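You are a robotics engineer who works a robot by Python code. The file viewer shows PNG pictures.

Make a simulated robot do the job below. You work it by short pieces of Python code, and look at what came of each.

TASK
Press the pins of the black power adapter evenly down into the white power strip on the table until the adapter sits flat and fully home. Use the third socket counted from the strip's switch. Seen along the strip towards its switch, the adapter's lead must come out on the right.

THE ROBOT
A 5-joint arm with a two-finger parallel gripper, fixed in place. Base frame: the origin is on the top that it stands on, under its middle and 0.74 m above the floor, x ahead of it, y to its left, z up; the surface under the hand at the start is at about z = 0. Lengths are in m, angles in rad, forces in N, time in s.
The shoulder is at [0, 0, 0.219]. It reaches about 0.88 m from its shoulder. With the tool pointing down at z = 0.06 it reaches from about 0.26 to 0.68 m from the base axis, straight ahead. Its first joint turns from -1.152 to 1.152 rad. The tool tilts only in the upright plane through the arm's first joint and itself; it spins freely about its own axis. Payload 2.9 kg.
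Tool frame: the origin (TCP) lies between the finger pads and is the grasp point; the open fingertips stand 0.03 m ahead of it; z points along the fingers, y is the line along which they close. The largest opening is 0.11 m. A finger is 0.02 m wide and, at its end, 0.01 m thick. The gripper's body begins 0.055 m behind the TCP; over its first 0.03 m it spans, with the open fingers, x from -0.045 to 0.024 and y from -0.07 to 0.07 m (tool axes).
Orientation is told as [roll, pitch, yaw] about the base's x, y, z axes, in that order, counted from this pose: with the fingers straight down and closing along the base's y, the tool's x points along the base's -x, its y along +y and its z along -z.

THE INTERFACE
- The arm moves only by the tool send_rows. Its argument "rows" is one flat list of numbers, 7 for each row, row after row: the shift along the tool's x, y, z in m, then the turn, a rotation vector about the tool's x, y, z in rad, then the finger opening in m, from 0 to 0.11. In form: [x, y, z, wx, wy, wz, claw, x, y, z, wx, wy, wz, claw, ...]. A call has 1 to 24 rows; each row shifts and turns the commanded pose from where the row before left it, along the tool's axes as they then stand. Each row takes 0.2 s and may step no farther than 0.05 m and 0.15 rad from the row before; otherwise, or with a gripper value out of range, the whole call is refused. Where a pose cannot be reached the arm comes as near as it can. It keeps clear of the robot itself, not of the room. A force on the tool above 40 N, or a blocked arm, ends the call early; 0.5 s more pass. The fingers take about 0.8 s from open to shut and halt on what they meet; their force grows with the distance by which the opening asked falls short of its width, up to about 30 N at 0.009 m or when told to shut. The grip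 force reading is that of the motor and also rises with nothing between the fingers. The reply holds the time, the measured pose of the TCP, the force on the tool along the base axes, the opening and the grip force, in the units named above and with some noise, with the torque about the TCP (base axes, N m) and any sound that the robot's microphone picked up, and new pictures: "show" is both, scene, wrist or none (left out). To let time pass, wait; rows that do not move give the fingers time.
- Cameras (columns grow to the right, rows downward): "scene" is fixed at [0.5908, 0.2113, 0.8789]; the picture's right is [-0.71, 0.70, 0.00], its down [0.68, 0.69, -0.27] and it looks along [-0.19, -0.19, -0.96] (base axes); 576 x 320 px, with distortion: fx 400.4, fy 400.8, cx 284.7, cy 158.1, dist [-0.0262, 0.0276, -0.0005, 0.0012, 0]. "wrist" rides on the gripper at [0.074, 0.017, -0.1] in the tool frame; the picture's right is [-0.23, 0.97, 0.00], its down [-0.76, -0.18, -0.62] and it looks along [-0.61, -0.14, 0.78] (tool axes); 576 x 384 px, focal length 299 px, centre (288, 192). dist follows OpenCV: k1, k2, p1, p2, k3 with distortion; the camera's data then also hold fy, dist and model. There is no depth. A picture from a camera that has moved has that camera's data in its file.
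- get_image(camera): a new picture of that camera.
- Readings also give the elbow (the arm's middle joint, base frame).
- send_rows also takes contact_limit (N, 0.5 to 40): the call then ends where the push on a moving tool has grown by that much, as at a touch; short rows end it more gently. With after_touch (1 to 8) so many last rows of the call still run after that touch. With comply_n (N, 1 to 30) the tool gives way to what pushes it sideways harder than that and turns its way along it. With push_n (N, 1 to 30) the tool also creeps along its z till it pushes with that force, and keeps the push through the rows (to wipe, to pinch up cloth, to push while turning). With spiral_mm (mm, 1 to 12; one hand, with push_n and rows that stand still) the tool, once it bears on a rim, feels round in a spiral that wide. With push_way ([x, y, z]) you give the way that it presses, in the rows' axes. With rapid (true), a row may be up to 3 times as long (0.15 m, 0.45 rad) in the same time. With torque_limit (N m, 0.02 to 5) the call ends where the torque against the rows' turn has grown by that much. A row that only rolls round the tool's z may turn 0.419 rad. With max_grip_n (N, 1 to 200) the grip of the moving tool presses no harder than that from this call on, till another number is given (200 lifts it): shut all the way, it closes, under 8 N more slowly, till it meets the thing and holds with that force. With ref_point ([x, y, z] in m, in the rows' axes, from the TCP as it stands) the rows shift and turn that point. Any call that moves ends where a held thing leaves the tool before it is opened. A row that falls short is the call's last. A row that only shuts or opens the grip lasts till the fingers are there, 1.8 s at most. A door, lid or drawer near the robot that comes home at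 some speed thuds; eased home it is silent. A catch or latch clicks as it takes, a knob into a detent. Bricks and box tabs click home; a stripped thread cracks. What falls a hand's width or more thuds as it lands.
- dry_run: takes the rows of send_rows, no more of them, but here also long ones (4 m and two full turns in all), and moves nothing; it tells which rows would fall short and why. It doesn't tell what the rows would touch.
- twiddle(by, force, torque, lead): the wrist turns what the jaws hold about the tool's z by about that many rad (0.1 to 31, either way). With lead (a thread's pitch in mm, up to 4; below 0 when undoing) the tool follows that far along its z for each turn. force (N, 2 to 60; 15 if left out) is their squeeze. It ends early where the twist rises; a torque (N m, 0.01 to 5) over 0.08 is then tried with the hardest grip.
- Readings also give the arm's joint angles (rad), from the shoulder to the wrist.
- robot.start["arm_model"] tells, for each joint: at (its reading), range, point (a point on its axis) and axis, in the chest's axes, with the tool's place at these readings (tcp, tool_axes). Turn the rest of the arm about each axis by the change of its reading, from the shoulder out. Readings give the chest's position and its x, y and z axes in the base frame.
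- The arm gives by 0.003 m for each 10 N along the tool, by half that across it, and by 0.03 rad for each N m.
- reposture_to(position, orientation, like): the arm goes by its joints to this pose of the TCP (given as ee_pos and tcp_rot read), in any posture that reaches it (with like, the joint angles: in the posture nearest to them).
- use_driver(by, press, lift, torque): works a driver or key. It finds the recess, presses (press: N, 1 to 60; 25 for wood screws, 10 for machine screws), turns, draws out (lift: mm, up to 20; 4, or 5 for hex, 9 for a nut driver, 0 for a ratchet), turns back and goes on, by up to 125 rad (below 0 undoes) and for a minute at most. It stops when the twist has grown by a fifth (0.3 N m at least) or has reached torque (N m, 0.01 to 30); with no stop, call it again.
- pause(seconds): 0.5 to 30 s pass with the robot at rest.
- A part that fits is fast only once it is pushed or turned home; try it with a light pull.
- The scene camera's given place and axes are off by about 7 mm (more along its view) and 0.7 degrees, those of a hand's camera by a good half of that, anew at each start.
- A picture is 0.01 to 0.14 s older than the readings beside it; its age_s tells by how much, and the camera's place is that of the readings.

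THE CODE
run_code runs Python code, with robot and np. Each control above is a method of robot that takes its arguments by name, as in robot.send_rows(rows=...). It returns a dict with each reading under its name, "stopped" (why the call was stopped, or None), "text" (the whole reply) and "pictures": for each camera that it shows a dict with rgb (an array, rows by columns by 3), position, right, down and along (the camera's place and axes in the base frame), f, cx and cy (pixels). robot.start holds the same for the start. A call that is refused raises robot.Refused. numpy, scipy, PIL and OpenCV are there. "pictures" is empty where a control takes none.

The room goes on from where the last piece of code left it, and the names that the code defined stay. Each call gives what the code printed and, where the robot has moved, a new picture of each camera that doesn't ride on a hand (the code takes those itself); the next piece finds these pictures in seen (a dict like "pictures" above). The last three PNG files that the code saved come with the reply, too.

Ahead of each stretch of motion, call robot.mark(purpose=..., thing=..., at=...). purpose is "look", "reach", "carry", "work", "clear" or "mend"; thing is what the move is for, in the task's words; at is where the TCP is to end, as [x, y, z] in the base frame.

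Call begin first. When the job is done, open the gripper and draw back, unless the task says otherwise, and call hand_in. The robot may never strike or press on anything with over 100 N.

Request:
begin()

```text
The code runs in /workdir/runs/start0.
time_s: 0.0
ee_pos: [0.4441, 0.0135, 0.261]
tcp_rot: [-0.001, 0.001, 0.0]
force: [-0.5, -0.2, 0.3]
wrist_torque: [-0.02, 0.01, 0.02]
gripper_width: 0.1102
grasp_force: 0.1
joint angles: [-0.028, 0.25, 0.0, 1.641, 0.0, 1.251, 0.028]
elbow: [0.1101, 0.0011, 0.5413]
chest position: [0.0001, -0.0, 0.219]
chest axes: [[1.0, 0.0, 0.0], [0.0, 1.0, 0.0], [0.0, 0.0, 1.0]]
at 0 s; pictures: scene
```

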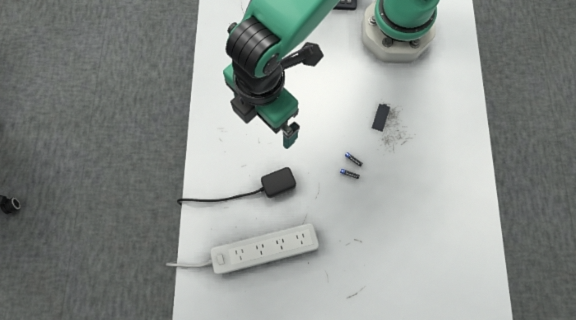

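```python
import cv2, json
from PIL import Image
print({k:(v if k!='pictures' else None) for k,v in robot.start.items()})
s=robot.get_image(camera='scene'); w=robot.get_image(camera='wrist')
print(s['text']); print(w['text'])
for r in (s,w):
    for k,p in r['pictures'].items():
        print(k,{a:b for a,b in p.items() if a!='rgb'})
S0=s['pictures']['scene']; W0=w['pictures']['wrist']
def up(img,box,f,name):
    x0,y0,x1,y1=box
    c=img[y0:y1,x0:x1]
    c=cv2.resize(c,None,fx=f,fy=f,interpolation=cv2.INTER_CUBIC)
    Image.fromarray(c).save(name)
up(S0['rgb'],(160,140,340,290),6,'s.png')
up(W0['rgb'],(0,0,576,384),2,'w.png')
```

```text
{'stopped': None, 'text': 'time_s: 0.0\nee_pos: [0.4441, 0.0135, 0.261]\ntcp_rot: [-0.001, 0.001, 0.0]\nforce: [-0.5, -0.2, 0.3]\nwrist_torque: [-0.02, 0.01, 0.02]\ngripper_width: 0.1102\ngrasp_force: 0.1\njoint angles: [-0.028, 0.25, 0.0, 1.641, 0.0, 1.251, 0.028]\nelbow: [0.1101, 0.0011, 0.5413]\nchest position: [0.0001, -0.0, 0.219]\nchest axes: [[1.0, 0.0, 0.0], [0.0, 1.0, 0.0], [0.0, 0.0, 1.0]]', 'time_s': 0.0, 'ee_pos': [0.4441, 0.0135, 0.261], 'tcp_rot': [-0.001, 0.001, 0.0], 'force': [-0.5, -0.2, 0.3], 'wrist_torque': [-0.02, 0.01, 0.02], 'gripper_width': 0.1102, 'grasp_force': 0.1, 'joint angles': [-0.028, 0.25, 0.0, 1.641, 0.0, 1.251, 0.028], 'elbow': [0.1101, 0.0011, 0.5413], 'chest position': [0.0001, -0.0, 0.219], 'chest axes': [[1.0, 0.0, 0.0], [0.0, 1.0, 0.0], [0.0, 0.0, 1.0]], 'pictures': None, 'arm_model': {'at': [-0.02845, 0.24906, 0.0, 1.64009, 0.0, 1.25227, 0.02845], 'range': [[-1.11701, 1.11701], [-1.46608, 2.05949], [0.0, 0.0], [0.03491, 2.56563], [0.0, 0.0], [-1.8675, 2.16421], [-3.00197, 3.00197]], 'point': [[0.0, 0.0, -0.119], [0.0, 0.0, 0.0], [0.0251, 0.0007, 0.0989], [0.112, 0.0032, 0.3224], [0.2243, 0.0064,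 0.3159], [0.4438, 0.0126, 0.2435], [0.4438, 0.0126, 0.1775]], 'axis': [[0.0, 0.0, -1.0], [-0.0284, 0.9996, 0.0], [0.0, 0.0, 0.0], [-0.0284, 0.9996, 0.0], [0.0, 0.0, 0.0], [-0.0284, 0.9996, 0.0], [0.0001, 0.0, -1.0]], 'slides': [False, False, False, False, False, False, False], 'tcp': [0.4439, 0.0126, 0.0425], 'tool_axes': [[-1.0, 0.0, -0.0001], [0.0, 1.0, 0.0], [0.0001, 0.0, -1.0]]}}
taken
taken
scene {'position': array([0.5908, 0.2113, 0.8789]), 'right': array([-0.7126,  0.7016,  0.    ]), 'down': array([ 0.6752,  0.6858, -0.2717]), 'along': array([-0.1906, -0.1936, -0.9624]), 'f': 400.4, 'cx': 284.7, 'cy': 158.1, 'fy': 400.8, 'dist': array([-0.0262,  0.0276, -0.0005,  0.0012,  0.    ]), 'model': 'radial', 'age_s': 0.077}
wrist {'position': array([0.3715, 0.0297, 0.3621]), 'right': array([0.2276, 0.9737, 0.0021]), 'down': array([ 0.7606, -0.1792,  0.6239]), 'along': array([ 0.6079, -0.1404, -0.7815]), 'f': 299.4, 'cx': 288.0, 'cy': 192.0, 'age_s': 0.079}
at 0 s; pictures: s.png, w.png
```

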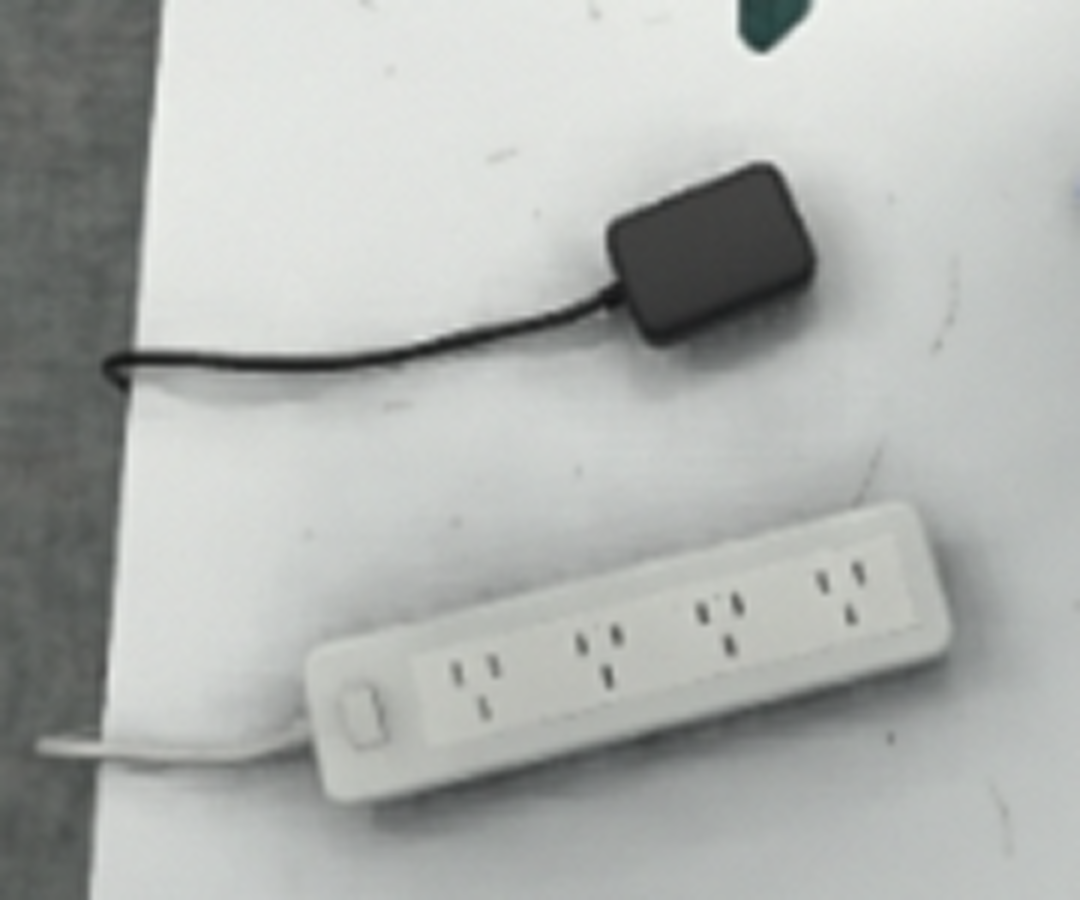

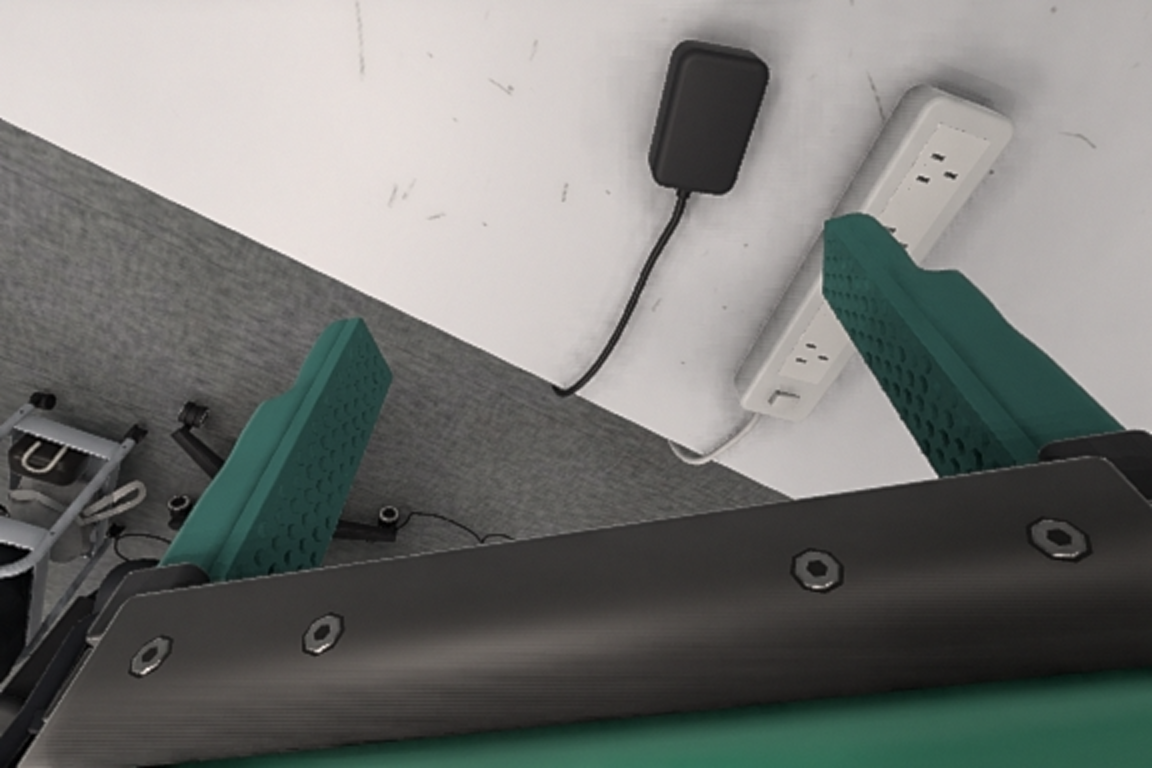

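```python
def avg(cam,n=12):
    ps=[robot.get_image(camera=cam)['pictures'][cam] for i in range(n)]
    p=dict(ps[-1]); p['rgb']=np.mean([q['rgb'].astype(np.float32) for q in ps],0)
    for k in ('position','right','down','along'):
        p[k]=np.mean([q[k] for q in ps],0)
    return p
S0=avg('scene'); W0=avg('wrist')
def up(img,box,f,name,gamma=1.0,lo=0,hi=255,grid=None):
    x0,y0,x1,y1=box
    c=img[y0:y1,x0:x1].astype(np.float32)
    c=cv2.resize(c,None,fx=f,fy=f,interpolation=cv2.INTER_CUBIC)
    c=np.clip((c-lo)/(hi-lo),0,1)**gamma*255
    c=np.ascontiguousarray(c.astype(np.uint8))
    if grid:
        for x in range((x0//grid+1)*grid,x1,grid):
            X=int((x-x0+0.5)*f); cv2.line(c,(X,0),(X,8),(255,0,0),1); cv2.putText(c,str(x),(X-10,20),0,0.35,(255,0,0))
        for y in range((y0//grid+1)*grid,y1,grid):
            Y=int((y-y0+0.5)*f); cv2.line(c,(0,Y),(8,Y),(255,0,0),1); cv2.putText(c,str(y),(10,Y+4),0,0.35,(255,0,0))
    Image.fromarray(c).save(name)
    return c
up(S0['rgb'],(245,155,310,210),14,'s.png',gamma=0.6,grid=5)
up(W0['rgb'],(305,5,405,115),9,'w.png',gamma=0.6,grid=10)
up(W0['rgb'],(350,30,520,225),5,'w2.png',grid=10)
```

```text
at 0 s; pictures: s.png, w.png, w2.png
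```

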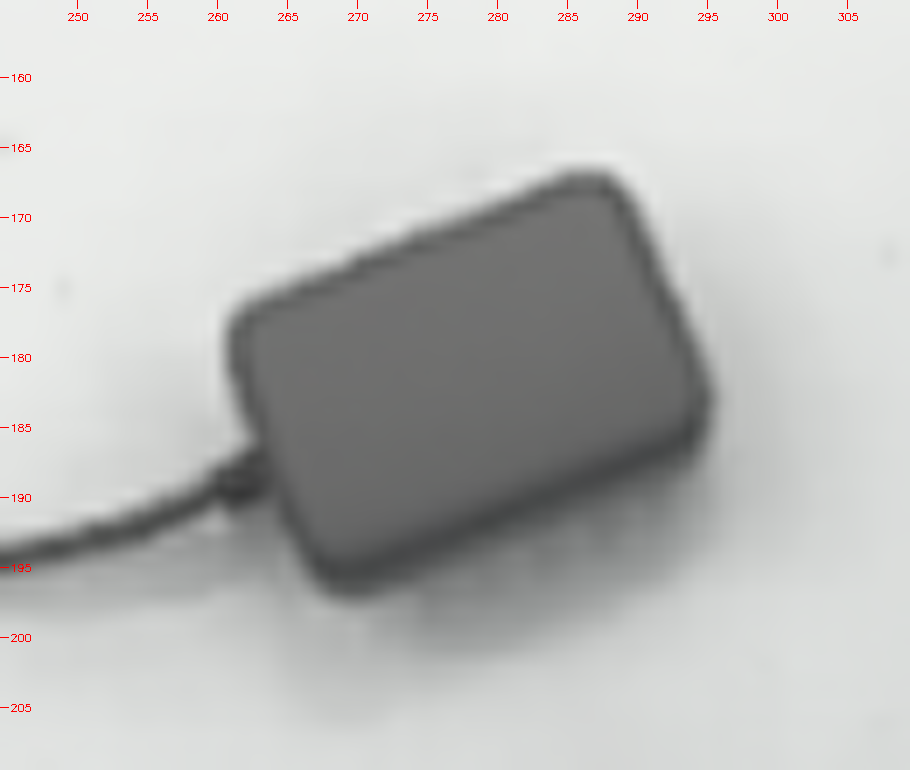

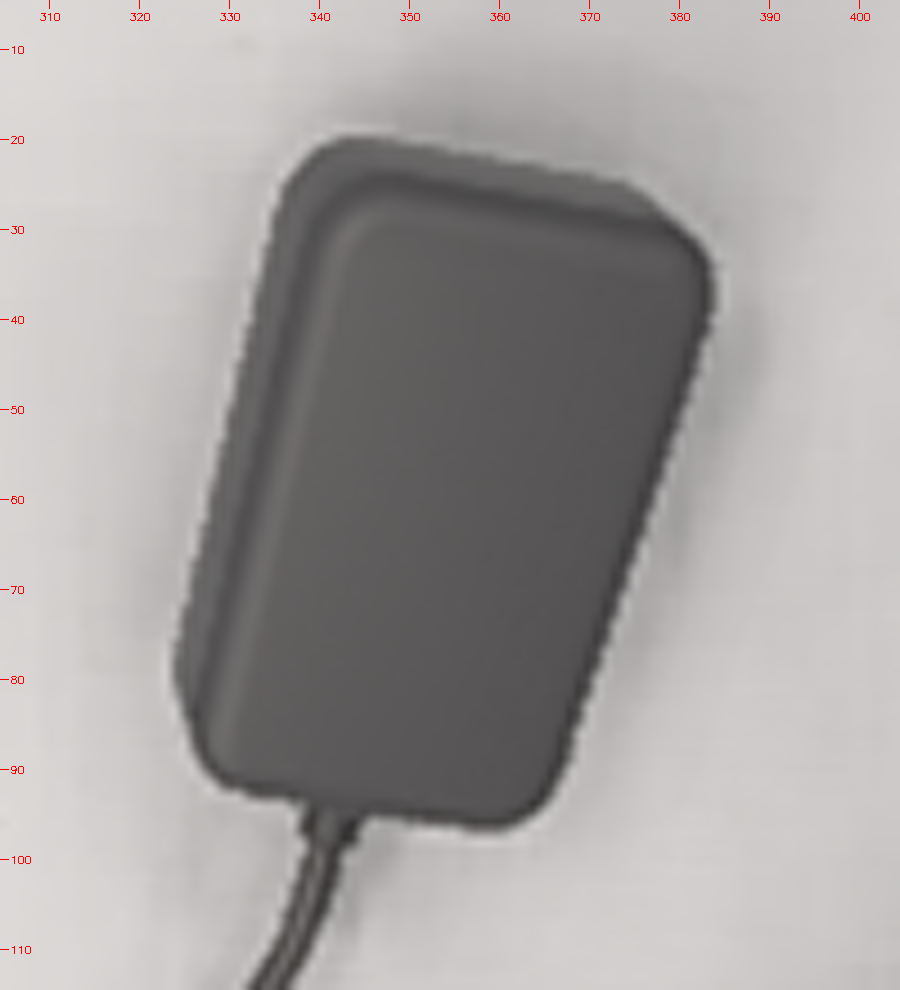

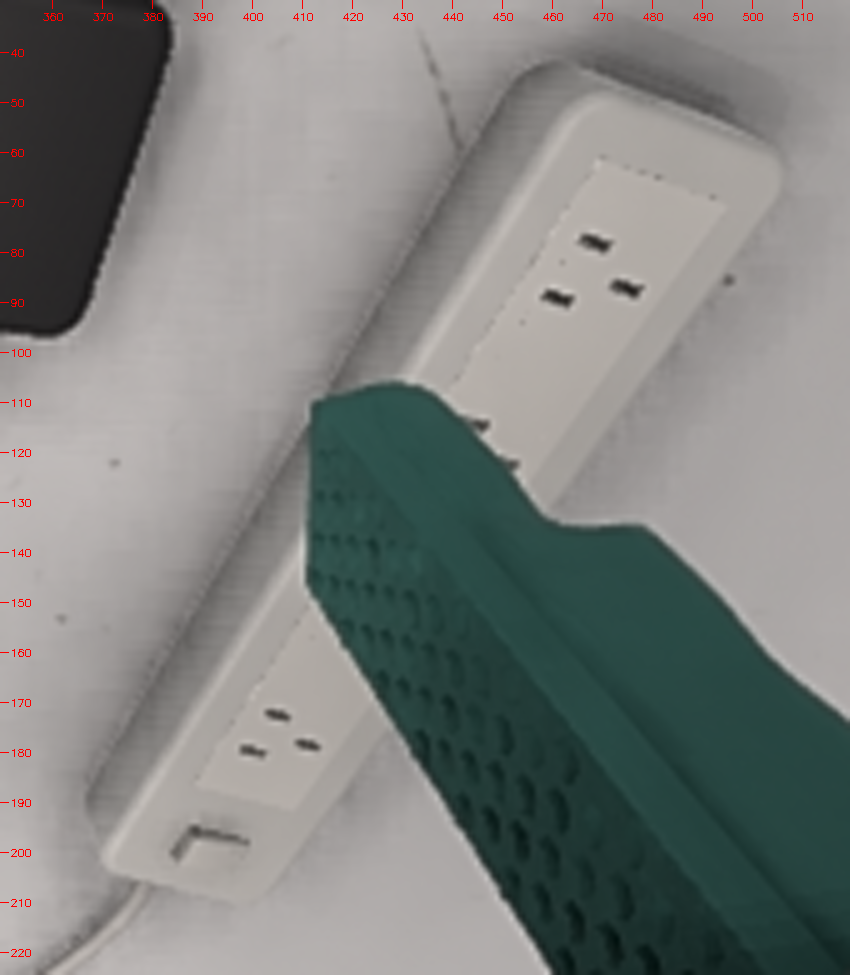

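```python
from scipy.spatial.transform import Rotation as Rot
from scipy.optimize import least_squares
np.set_printoptions(precision=4,suppress=True,linewidth=150)
def camR(p):
    M=np.array([p['right'],p['down'],p['along']],float)
    U,_,Vt=np.linalg.svd(M); return U@Vt
def proj(p,X):
    X=np.atleast_2d(X); c=(X-p['position'])@camR(p).T
    x=c[:,0]/c[:,2]; y=c[:,1]/c[:,2]
    if 'dist' in p:
        k1,k2,p1,p2,k3=p['dist']; r2=x*x+y*y; g=1+k1*r2+k2*r2**2+k3*r2**3
        x,y=x*g+2*p1*x*y+p2*(r2+2*x*x), y*g+p1*(r2+2*y*y)+2*p2*x*y
    return np.c_[p['f']*x+p['cx'],p.get('fy',p['f'])*y+p['cy']]
def ray(p,uv):
    K=np.array([[p['f'],0,p['cx']],[0,p.get('fy',p['f']),p['cy']],[0,0,1]])
    q=cv2.undistortPoints(np.array([[uv]],float),K,np.array(p.get('dist',np.zeros(5)),float))[0,0]
    d=camR(p).T@np.array([q[0],q[1],1]); return d/np.linalg.norm(d)
def onz(p,uv,z):
    d=ray(p,uv); return p['position']+d*(z-p['position'][2])/d[2]
def tri(obs):
    A=np.zeros((3,3));b=np.zeros(3)
    for p,uv in obs:
        d=ray(p,uv);M=np.eye(3)-np.outer(d,d);A+=M;b+=M@p['position']
    X=np.linalg.solve(A,b)
    return X,[proj(p,X)[0]-uv for p,uv in obs]
def blob(p,uv,r=3):
    g=p['rgb'].mean(2); u,v=int(round(uv[0])),int(round(uv[1]))
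    c=g[v-r:v+r+1,u-r:u+r+1]; bg=np.percentile(c,75); wgt=np.clip(bg-c-0.15*(bg-c.min()),0,None)
    yy,xx=np.mgrid[v-r:v+r+1,u-r:u+r+1]
    return np.array([(wgt*xx).sum(),(wgt*yy).sum()])/wgt.sum()
sl=[(457,673),(493,665),(485,708),(581,643),(617,634),(607,677),(702,612),(738,603),(729,645),(822,582),(858,573),(851,614)]
sl=[blob(S0,(160+(a+.5)/6-.5,140+(b+.5)/6-.5),2) for a,b in sl]
print(np.array(sl))
wl={0:(400,180),1:(405,172.5),2:(411,178.5),9:(461,89),10:(468.5,78),11:(475,87)}
for i,uv in wl.items():
    b=blob(W0,uv,4); print(i,b,*tri([(S0,sl[i]),(W0,b)]))
for z in (0.03,):
    for i,u in enumerate(sl): print(i,onz(S0,u,z))
print('adapter corners')
for a,b in [((261.5,177),(328,89)),((288,167),(342,25)),((295,184),(383,32)),((268,195.5),(364,96))]:
    print(*tri([(S0,np.array(a)),(W0,np.array(b))]))
up(S0['rgb'],(200,215,330,285),8,'s.png',grid=10,lo=80)
up(S0['rgb'],(0,0,576,320),2,'s2.png')
```

```text
[[235.7367 251.8109]
 [241.8954 250.5112]
 [240.232  257.6521]
 [256.4823 247.0121]
 [262.3225 245.4349]
 [260.82   252.3003]
 [276.6196 241.7985]
 [282.4406 240.3484]
 [281.1664 247.1955]
 [296.6776 236.5602]
 [302.6474 234.9782]
 [301.3077 242.1427]]
0 [399.9709 179.7744] [0.6339 0.1177 0.0449] [array([1.608 , 0.5384]), array([-2.2571,  1.5652])]
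1 [405.018  172.5571] [0.6233 0.1243 0.045 ] [array([1.4715, 0.4545]), array([-2.0909,  1.4855])]
2 [410.9633 178.4418] [0.6354 0.1322 0.0443] [array([1.4866, 0.4539]), array([-2.0801,  1.4548])]
9 [461.1267  89.1904] [0.5243 0.1815 0.0473] [array([0.9811, 0.0377]), array([-1.6395,  1.5515])]
10 [468.6616  78.1472] [0.5135 0.1876 0.0479] [array([0.8414, 0.006 ]), array([-1.4451,  1.413 ])]
11 [474.8665  87.2201] [0.5255 0.1958 0.0467] [array([0.8769, 0.0129]), array([-1.4915,  1.4032])]
0 [0.6363 0.1129 0.03  ]
1 [0.6254 0.1199 0.03  ]
2 [0.6377 0.1281 0.03  ]
3 [0.5989 0.136  0.03  ]
4 [0.5881 0.1421 0.03  ]
5 [0.5999 0.15   0.03  ]
6 [0.5617 0.1577 0.03  ]
7 [0.551 0.164 0.03 ]
8 [0.5626 0.1722 0.03  ]
9 [0.5243 0.1794 0.03  ]
10 [0.5131 0.1858 0.03  ]
11 [0.5255 0.1942 0.03  ]
adapter corners
[0.49   0.043  0.0529] [array([1.3482, 0.4691]), array([-2.2991,  1.9945])]
[0.4345 0.0654 0.0514] [array([0.9031, 0.1262]), array([-1.5085,  1.8567])]
[0.4495 0.102  0.0503] [array([1.0528, 0.0619]), array([-1.7518,  2.1612])]
[0.5074 0.08   0.0493] [array([1.1393, 0.2913]), array([-1.845 ,  1.6696])]
at 0 s; pictures: s.png, s2.png
```

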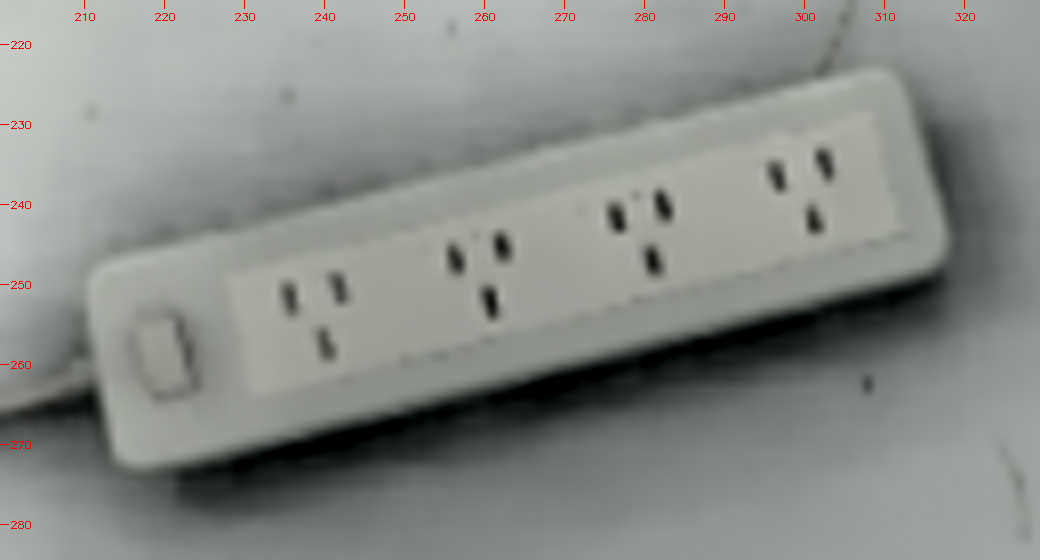

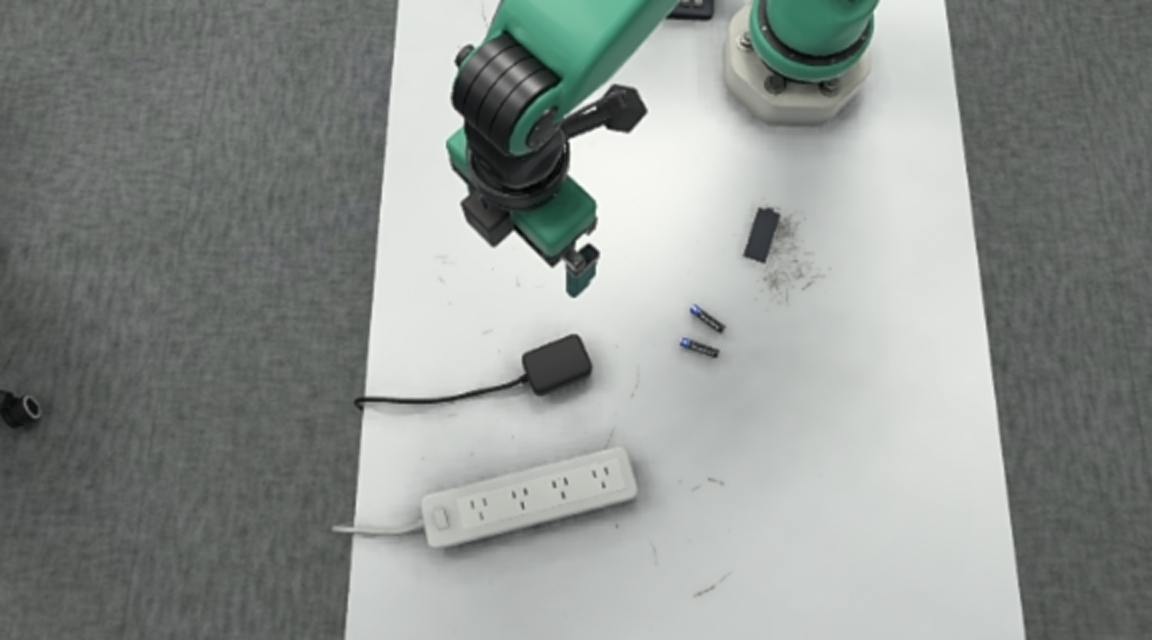

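```python
R0=np.diag([-1.,1,-1])
def Rrpy(rpy): return Rot.from_euler('xyz',rpy).as_matrix()@R0
def Rtool(pos,yaw,tilt=0.):
    az=np.arctan2(pos[1],pos[0])
    return (Rot.from_euler('z',az)*Rot.from_euler('y',-tilt)*Rot.from_euler('z',yaw-az)).as_matrix()@R0
st=robot.start
Rs=Rrpy(st['tcp_rot']); ps=np.array(st['ee_pos'])
Ct=Rs.T@(W0['position']-ps); CR=camR(W0)@Rs
print(Ct,CR)
def wcam(pos,R,Ct=Ct,CR=CR):
    M=CR@R.T
    return dict(position=pos+R@Ct,right=M[0],down=M[1],along=M[2],f=299.4,cx=288.,cy=192.)
mask=np.zeros((384,576),np.uint8)
for poly in ([(0,768),(0,640),(100,590),(160,565),(260,400),(335,315),(365,315),(395,375),(330,560),(935,475),(820,290),(822,218),(870,210),(915,265),(965,268),(1125,425),(1152,430),(1152,768)],):
    cv2.fillPoly(mask,[np.array(poly,np.int32)//2],1)
dt=cv2.distanceTransform(1-mask,cv2.DIST_L2,3)
Ac=np.array([0.471,0.071,0]); aa=np.radians(-21.4); ua=np.array([np.cos(aa),np.sin(aa),0]); va=np.array([-np.sin(aa),np.cos(aa),0])
def vis(cam,pin):
    d=cam['position']-pin; du,dv=d@ua,d@va; pu,pv=(pin-Ac)@ua,(pin-Ac)@va
    t=min((np.sign(du)*0.031-pu)/du,(np.sign(dv)*0.0195-pv)/dv)
    return 0.017-t*d[2]
pins=[Ac+0.005*ua-0.0064*va,Ac-0.007*ua,Ac+0.005*ua+0.0064*va]
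corn=np.array([Ac+a*0.032*ua+b*0.021*va+[0,0,z] for a in(-1,1) for b in (-1,1) for z in (0.017,0.045)]+pins)
res=[]
for tilt in (0,10,15,20,25,30,35):
  for yaw in range(-30,70,10):
    for x in np.arange(0.36,0.47,0.01):
      for y in np.arange(-0.06,0.08,0.01):
        pos=np.array([x,y,0.055]); R=Rtool(pos,np.radians(yaw),np.radians(tilt))
        wr=pos-0.201*R[:,2]
        if np.linalg.norm(wr-[0,0,0.219])<0.272: continue
        c=wcam(pos,R); uv=proj(c,corn)
        if uv.min()<5 or uv[:,0].max()>570 or uv[:,1].max()>378: continue
        if min(dt[int(v),int(u)] for u,v in uv)<4: continue
        v=[vis(c,p) for p in pins]
        d=Ac-c['position']
        res.append((tilt,yaw,x,y,*(np.array(v)*1000),np.degrees(np.arctan2(d[1],d[0])-aa),np.linalg.norm(d)))
res=np.array(res)
for tilt in (0,10,15,20,25,30,35):
  for ym in (0,20,40,60):
    r=res[(res[:,0]==tilt)&(res[:,1]<=ym)]
    if len(r): print(r[np.argmax(r[:,4])])
```

```text
[ 0.0727  0.0161 -0.101 ] [[-0.2276  0.9737 -0.0033]
 [-0.76   -0.1798 -0.6245]
 [-0.6087 -0.1396  0.781 ]]
[  0.       0.       0.45     0.02   -16.9089 -28.6308 -38.2996  41.829    0.1853]
[  0.      10.       0.46     0.01    -9.0256 -18.8215 -27.2448  55.4794   0.187 ]
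[  0.      10.       0.46     0.01    -9.0256 -18.8215 -27.2448  55.4794   0.187 ]
[  0.      60.       0.46     0.04    -4.3039 -12.7291 -20.1626  75.8944   0.1884]
[ 10.       0.       0.46     0.01    -8.7271 -18.1809 -26.2124  45.7198   0.1795]
[ 10.      20.       0.44     0.04    -7.0495 -16.0558 -23.7802  40.6114   0.1911]
[ 10.      40.       0.45     0.03    -1.2172  -8.525  -15.0221  57.8645   0.1921]
[ 10.      60.       0.42     0.04     0.9248  -5.6985 -11.6742  57.9742   0.2063]
[ 15.       0.       0.45     0.02    -8.1094 -17.2416 -24.9605  38.4299   0.1817]
[ 15.      20.       0.43     0.03    -1.8135  -9.1992 -15.6902  42.1325   0.1992]
[ 15.      40.       0.45     0.02     1.5466  -4.786  -10.4821  59.3479   0.195 ]
[15.     60.      0.41    0.04    2.5332 -3.4873 -8.9494 54.4922  0.2127]
[20.      0.      0.39    0.04   -4.2793 -2.1537 -9.6978 26.9897  0.2235]
[ 20.      20.       0.41     0.03     1.1656  -5.1917 -10.8464  39.2046   0.2132]
[20.     40.      0.42    0.02    4.0478 -1.3638 -6.2843 51.8918  0.213 ]
[20.     50.      0.36    0.04    5.0955  0.0489 -4.5779 43.0779  0.251 ]
[25.      0.      0.36    0.03    1.6902  2.0689 -4.048  28.6385  0.2502]
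[25.     20.      0.39    0.01    5.3697  0.5009 -3.931  42.0055  0.234 ]
[25.     40.      0.38    0.02    6.3767  1.8532 -2.3044 45.7027  0.2427]
[25.     50.      0.36    0.03    6.6678  2.2404 -1.8438 44.7825  0.2553]
[30.      0.      0.38    0.04    0.6912  2.4177 -3.4805 26.7625  0.2317]
[30.     20.      0.38    0.      7.3762  3.2851 -0.4714 42.8533  0.2447]
[30.     30.      0.4    -0.01    7.9744  4.0952  0.5108 50.6142  0.2356]
[30.     30.      0.4    -0.01    7.9744  4.0952  0.5108 50.6142  0.2356]
[35.      0.      0.39    0.04    1.8806  3.3397 -2.1455 27.0095  0.222 ]
[35.     20.      0.39    0.02    7.0228  2.8718 -0.8935 38.947   0.2297]
[35.     30.      0.39   -0.01    9.0645  5.6398  2.4677 48.8049  0.2426]
[35.     30.      0.39   -0.01    9.0645  5.6398  2.4677 48.8049  0.2426]
at 0 s; pictures: none, as the robot has not moved
```

```python
for i in range(4):
    r=robot.get_image(camera='wrist'); p=r['pictures']['wrist']; print(p['position'],p['right'],p['along'],[k for k in r])
am=st['arm_model']; ps=np.array(am['tcp'])+[0,0,0.219]; Rs=np.array(am['tool_axes']).T
print(Rs.T@(W0['position']-ps), camR(W0)@Rs)
from scipy.interpolate import CubicSpline, PchipInterpolator
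def mkrows(p0,Rq0,poses):
    rows=[];p,R=np.array(p0),Rq0
    for pn,Rn,g in poses:
        rows+=list(R.T@(pn-p))+list(Rot.from_matrix(R.T@Rn).as_rotvec())+[float(g)]
        p,R=pn,Rn
    return [float(x) for x in rows]
def path(wps,n,ts=None):
    # wps: rows of x,y,z,yaw(deg),tilt(deg),opening
    wps=np.array(wps,float)
    if ts is None: ts=np.linspace(0,1,len(wps))
    f=PchipInterpolator(ts,wps) if len(wps)>2 else (lambda s: wps[0]+(wps[1]-wps[0])*s)
    out=[]
    for i in range(1,n+1):
        t=i/n; s=0.5*t+0.5*(3*t*t-2*t**3); w=f(s)
        out.append((w[:3].copy(),Rtool(w[:3],np.radians(w[3]),np.radians(w[4])),min(0.11,max(0,w[5]))))
    return out
def chk(rows):
    a=np.array(rows).reshape(-1,7); print('max step',np.linalg.norm(a[:,:3],axis=1).max(),np.linalg.norm(a[:,3:6],axis=1).max())
cur=[*ps,0,0,0.11]
L=[0.385,0.008,0.056,20,27,0.11]
P=path([cur,L],10); rows=mkrows(ps,Rs,P); chk(rows)
print(robot.dry_run(rows=rows)['text'])
c=wcam(P[-1][0],P[-1][1]); print(c['position'],[vis(c,p) for p in pins]); print(proj(c,corn))
```

```text
[0.3715 0.0297 0.3621] [0.2276 0.9737 0.0021] [ 0.6079 -0.1404 -0.7815] ['stopped', 'text', 'taken', 'pictures']
[0.3715 0.0297 0.3621] [0.2276 0.9737 0.0021] [ 0.6079 -0.1404 -0.7815] ['stopped', 'text', 'taken', 'pictures']
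[0.3715 0.0297 0.3621] [0.2276 0.9737 0.0021] [ 0.6079 -0.1404 -0.7815] ['stopped', 'text', 'taken', 'pictures']
[0.3715 0.0297 0.3621] [0.2276 0.9737 0.0021] [ 0.6079 -0.1404 -0.7815] ['stopped', 'text', 'taken', 'pictures']
[ 0.0724  0.0171 -0.1006] [[-0.2276  0.9737 -0.0021]
 [-0.7607 -0.1792 -0.6238]
 [-0.6078 -0.1404  0.7815]]
max step 0.02651415194042609 0.07273502043464024
every row is in reach
[ 0.2734 -0.0025  0.1124] [np.float64(0.006021798073462644), np.float64(0.0014024651508271375), np.float64(-0.002814533136750716)]
[[369.2059 166.7433]
 [372.5162 207.801 ]
 [416.1523 182.5599]
 [421.9529 220.9588]
 [314.9848 199.7851]
 [314.8232 233.2311]
 [356.0862 210.2424]
 [357.8581 241.8643]
 [349.6166 172.3844]
 [366.4471 168.135 ]
 [362.4818 176.4507]]
at 0 s; pictures: scene
```

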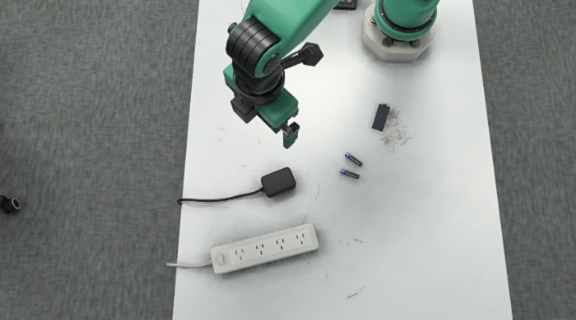

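```python
L=[0.387,0.012,0.056,25,28,0.11]
P=path([cur,L],10); rows=mkrows(ps,Rs,P); chk(rows)
c=wcam(P[-1][0],P[-1][1]); print([vis(c,p) for p in pins],[dt[int(v),int(u)] for u,v in proj(c,corn)])
d=robot.dry_run(rows=rows); print(d['text'])
assert 'every row' in d['text']
robot.mark(purpose='look',thing="the black power adapter's pins",at=L[:3])
r=robot.send_rows(rows=rows); print(r['text'])
cur=L; cp,cR=P[-1][0],P[-1][1]
print('cmd',cp,Rot.from_matrix(cR@R0).as_euler('xyz'))
W1=avg('wrist'); S1=avg('scene'); r1=r
print(W1['position'],c['position'],camR(W1)@camR(c).T)
up(W1['rgb'],(0,0,576,384),2,'w.png')
up(W1['rgb'],(280,140,420,260),8,'w2.png',gamma=0.6,grid=10)
```

```text
max step 0.026440865165875363 0.0812269014367137
[np.float64(0.006322688352082427), np.float64(0.0018204809698752922), np.float64(-0.0022945097055352137)] [np.float32(58.774662), np.float32(41.065018), np.float32(28.341007), np.float32(20.8836), np.float32(60.579353), np.float32(29.605), np.float32(43.930023), np.float32(13.37), np.float32(79.53189), np.float32(62.053967), np.float32(70.143364)]
every row is in reach
time_s: 2.6
ee_pos: [0.3863, 0.0115, 0.0558]
tcp_rot: [-0.207, -0.444, 0.486]
force: [0.4, -0.2, -1.3]
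wrist_torque: [0.01, -0.01, 0.02]
gripper_width: 0.1102
grasp_force: 0.1
joint angles: [-0.031, 0.307, 0.0, 2.424, 0.0, -0.077, -0.407]
elbow: [0.1292, 0.0046, 0.5339]
joints allow a turn about the tool's z of: [3.316, -2.443]
chest position: [0.0001, -0.0, 0.219]
chest axes: [[1.0, 0.0, 0.0], [0.0, 1.0, 0.0], [0.0, 0.0, 1.0]]
cmd [0.387 0.012 0.056] [-0.2067 -0.4461  0.4834]
[ 0.2762 -0.0056  0.1105] [ 0.2755 -0.0053  0.1109] [[ 1.     -0.004   0.0016]
 [ 0.004   1.      0.0046]
 [-0.0016 -0.0046  1.    ]]
at 3 s; pictures: scene, w.png, w2.png
```

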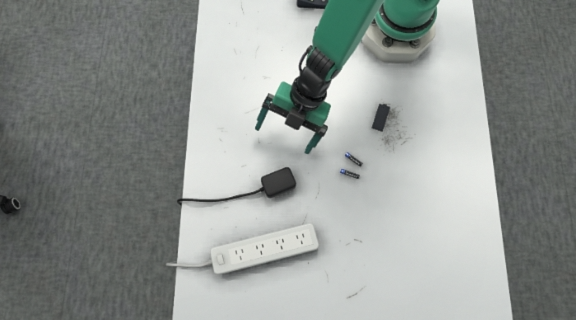

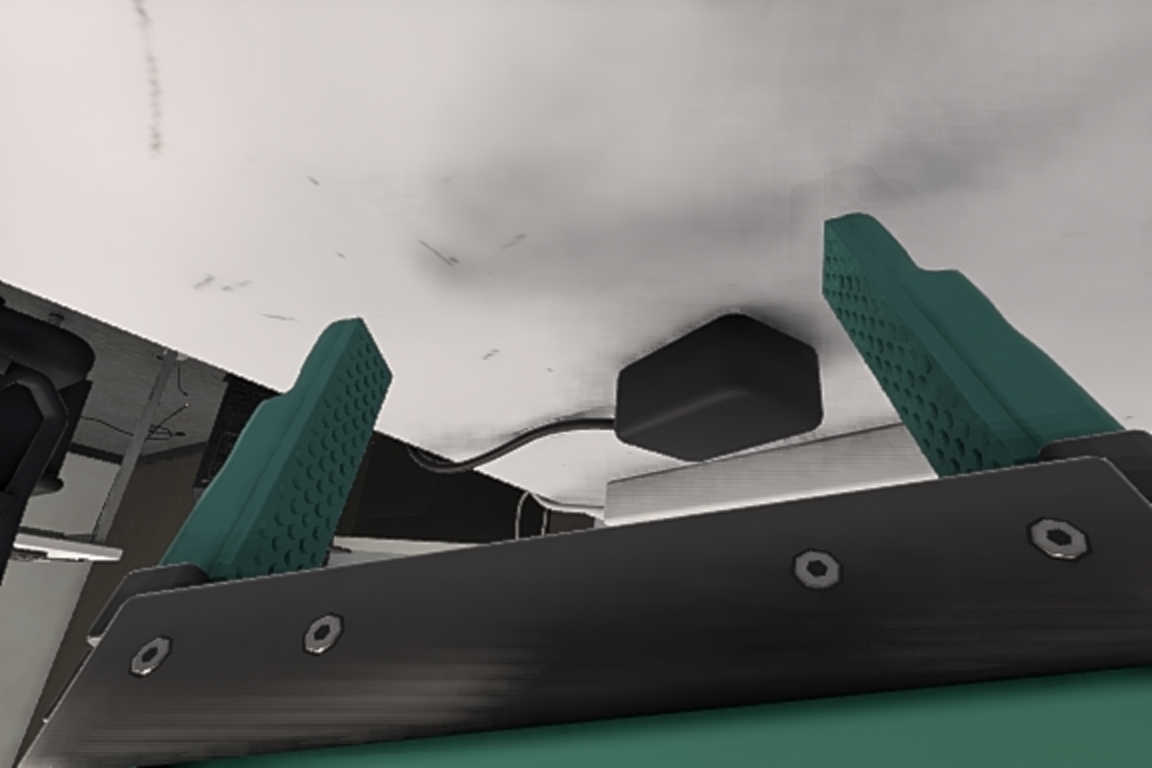

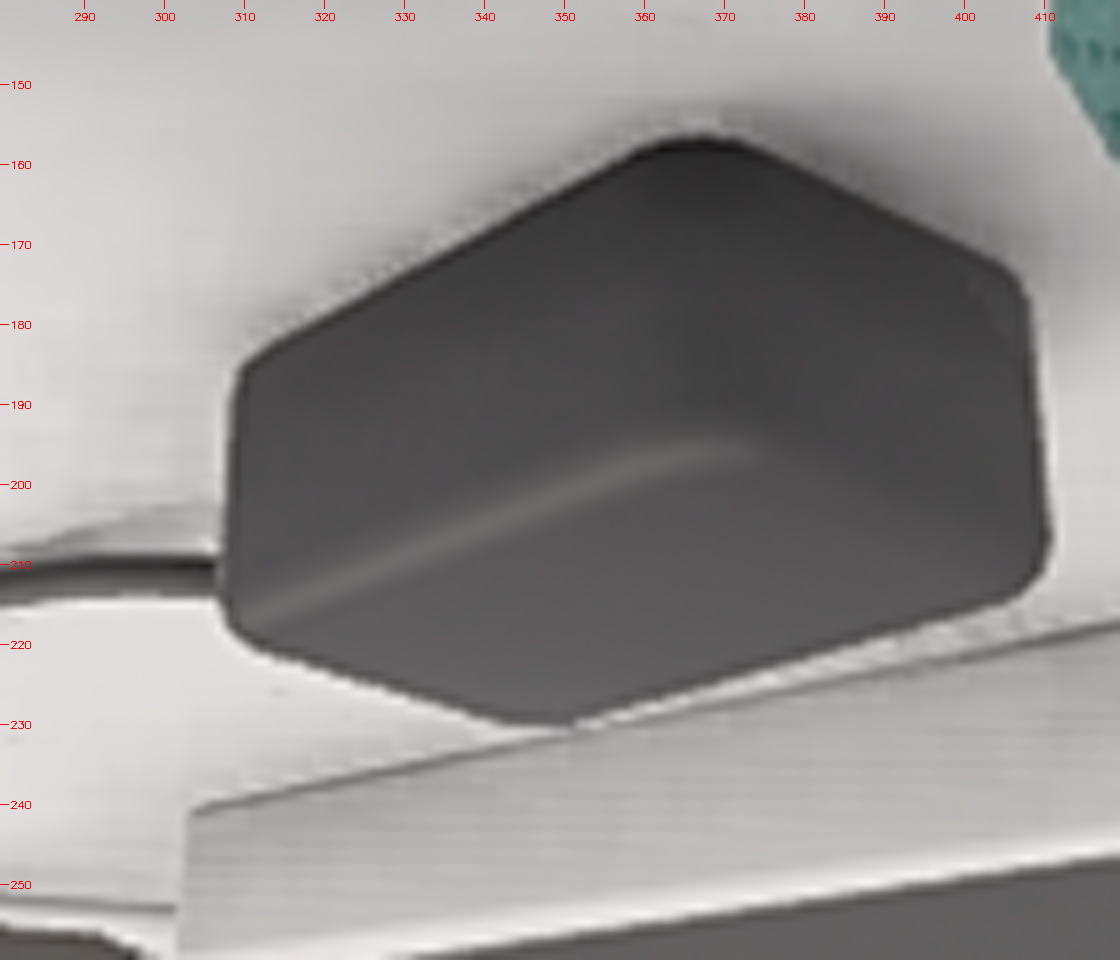

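```python
from scipy.ndimage import map_coordinates
from scipy.spatial import ConvexHull
def outline(p,c,rmin,rmax,n=120,excl=None):
    g=p['rgb'].mean(2); out=[]
    for a in np.linspace(0,2*np.pi,n,endpoint=False):
        d=np.array([np.cos(a),np.sin(a)]); t=np.arange(rmin,rmax,0.1)
        v=map_coordinates(g,[c[1]+t*d[1],c[0]+t*d[0]],order=1)
        gr=np.gradient(v)
        k=np.argmax(gr>0.5*gr.max())
        k=k+np.argmax(gr[k:k+20]); 
        lo,hi=max(0,k-18),min(len(t),k+19); w=np.clip(gr[lo:hi],0,None)**2
        q=c+d*(w@t[lo:hi])/w.sum()
        if excl is not None and excl(q): continue
        out.append(q)
    return np.array(out)
oW0=outline(W0,np.array([354,58.]),12,48,excl=lambda q:(335<q[0]<348 and q[1]>88))
oW1=outline(W1,np.array([360,195.]),22,62,excl=lambda q:(q[0]<312 and 206<q[1]<217) or (340<q[0]<356 and q[1]>225))
oS0=outline(S0,np.array([278,182.]),7,23,n=60,excl=lambda q:(q[0]<268 and 184<q[1]<193))
def boxpts(par):
    x,y,zb,yaw,Lh,Wh,H,rc,re=par[:9]
    pts=[]
    for sx,sy,a0 in ((1,1,0),(-1,1,90),(-1,-1,180),(1,-1,270)):
        for a in np.radians(np.linspace(a0,a0+90,7)):
            for b in np.radians(np.linspace(0,90,5)):
                rr=rc-re+re*np.cos(b)
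                pts.append([sx*(Lh-rc)+rr*np.cos(a),sy*(Wh-rc)+rr*np.sin(a),H-re+re*np.sin(b)])
            rb=par[9]
            for b in np.radians(np.linspace(0,90,3)):
                rr=rc-rb+rb*np.cos(b)
                pts.append([sx*(Lh-rc)+rr*np.cos(a),sy*(Wh-rc)+rr*np.sin(a),rb-rb*np.sin(b)])
    pts=np.array(pts)
    tl=par[10:12] if len(par)>10 else (0,0)
    return pts@(Rot.from_euler('z',yaw)*Rot.from_euler('xy',tl)).as_matrix().T+[x,y,zb]
def sil_res(p,X,o):
    uv=proj(p,X); h=ConvexHull(uv); return (o@h.equations[:,:2].T+h.equations[:,2]).max(1)
def f(x):
    X=boxpts(x[:12]); 
    return np.r_[sil_res(W0,X,oW0),sil_res(W1,X,oW1),sil_res(S0,X,oS0+x[12:14]),x[12:14]*0.05,x[10:12]*30]
x0=np.array([0.471,0.071,0.005,aa,0.032,0.021,0.03,0.006,0.003,0.001,0,0,0,0])
o=least_squares(f,x0,x_scale=[.001]*3+[.02]+[.001]*6+[.02,.02,1,1],loss='soft_l1',f_scale=0.3)
print(o.x,np.degrees(o.x[3]),np.sqrt(np.mean(o.fun**2))); fit0=o.x
def overlay(p,box,fz,name,pts=None,hull=None,gamma=0.6,**k):
    c=up(p['rgb'],box,fz,name,gamma=gamma,grid=10,**k)
    T=lambda q:(int((q[0]-box[0]+.5)*fz),int((q[1]-box[1]+.5)*fz))
    if pts is not None:
        for q in pts: cv2.circle(c,T(q),2,(255,0,0),-1)
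    if hull is not None:
        uv=proj(p,hull); h=ConvexHull(uv); cv2.polylines(c,[np.array([T(uv[i]) for i in h.vertices])],True,(0,255,0),1)
    Image.fromarray(c).save(name)
X=boxpts(o.x[:12])
overlay(W0,(305,5,405,115),7,'a.png',oW0,X); overlay(W1,(280,140,420,260),7,'b.png',oW1,X)
up(W1['rgb'],(290,140,420,240),8,'c.png',lo=0,hi=70)
```

```text
[ 0.4762  0.0772  0.0011 -0.3882  0.0348  0.0238  0.0321  0.0081  0.0054  0.0043 -0.008   0.0043  1.0808  5.7081] -22.24410534269175 0.31898973497901617
at 3 s; pictures: a.png, b.png, c.png
```

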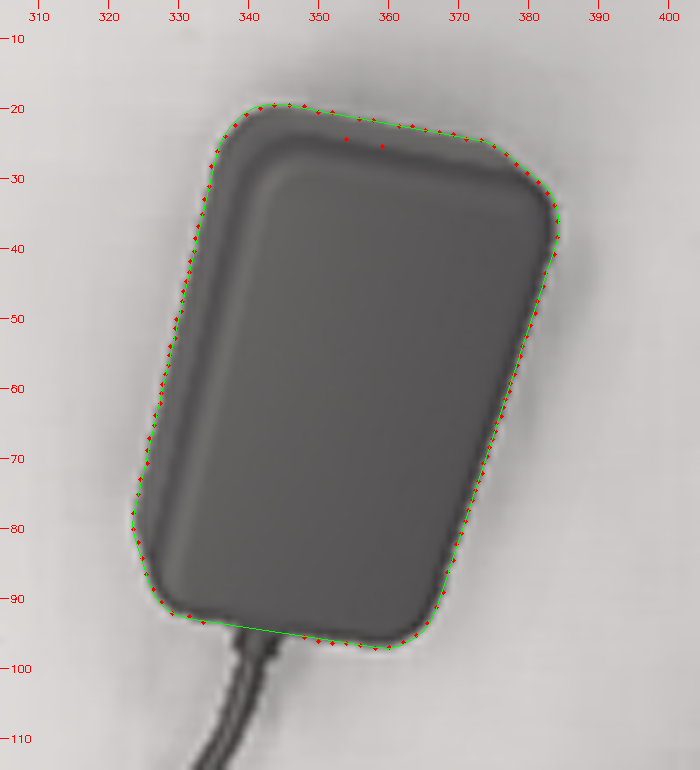

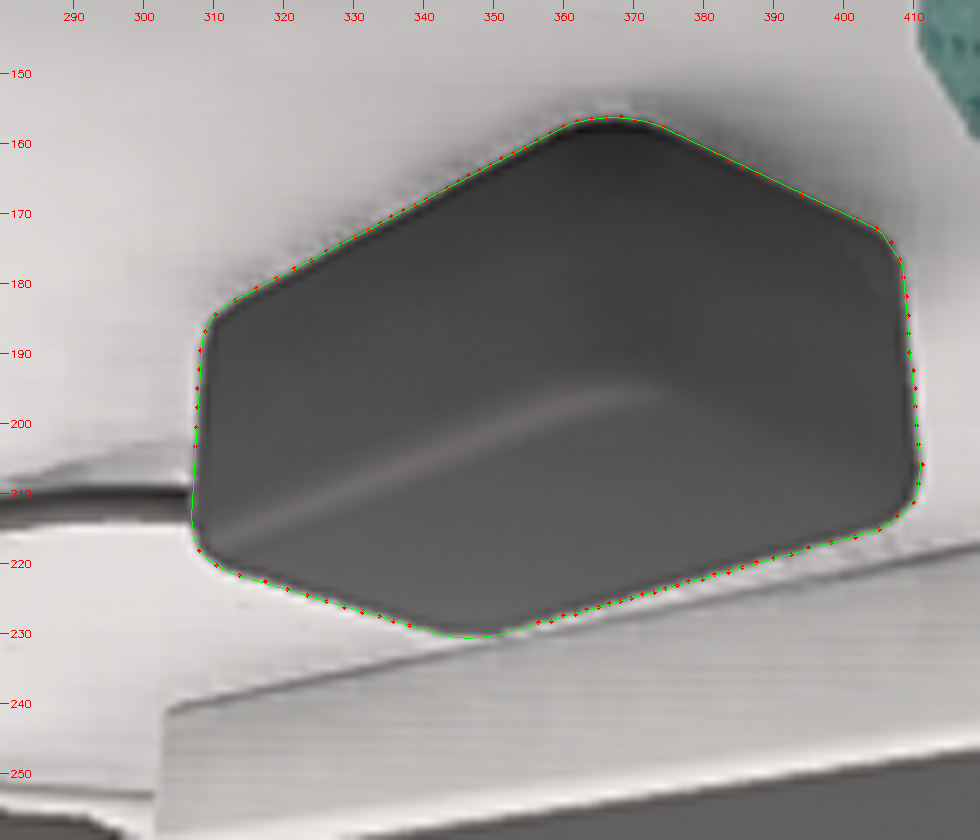

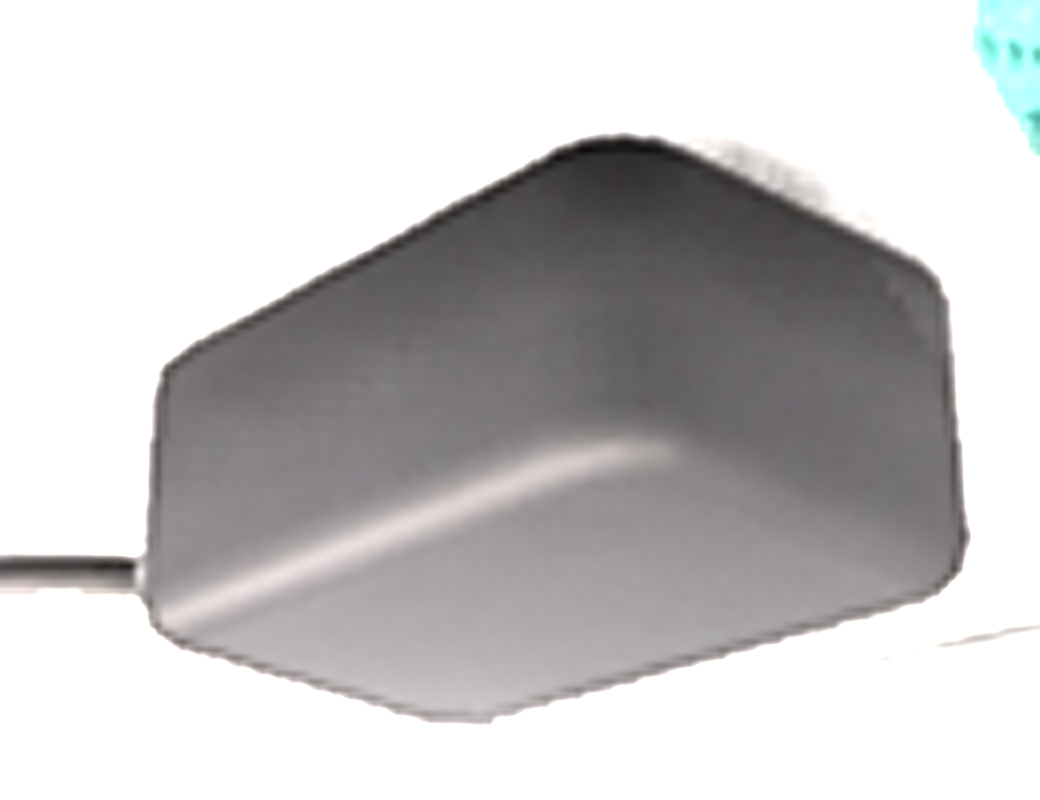

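```python
def topview(p,z,name,x0=0.36,x1=0.68,y0=-0.12,y1=0.24,res=0.0004,lo=60,hi=240):
    xs=np.arange(x1,x0,-res); ys=np.arange(y1,y0,-res)
    XX,YY=np.meshgrid(xs,ys,indexing='ij')
    uv=proj(p,np.c_[XX.ravel(),YY.ravel(),np.full(XX.size,z)]).reshape(*XX.shape,2).astype(np.float32)
    im=cv2.remap(p['rgb'],uv[...,0],uv[...,1],cv2.INTER_CUBIC)
    im=np.ascontiguousarray((np.clip((im-lo)/(hi-lo),0,1)*255).astype(np.uint8))
    for x in np.arange(np.ceil(x0*50)/50,x1,0.02):
        cv2.putText(im,'%.2f'%x,(0,int((x1-x)/res)+4),0,0.35,(255,0,0))
    for y in np.arange(np.ceil(y0*50)/50,y1,0.02):
        cv2.putText(im,'%.2f'%y,(int((y1-y)/res)-12,10),0,0.35,(255,0,0))
    if name: Image.fromarray(im).save(name)
    return im
topview(W0,0,'a.png');topview(W1,0,'b.png');topview(S0,0,'c.png');
```

```text
at 3 s; pictures: a.png, b.png, c.png
```

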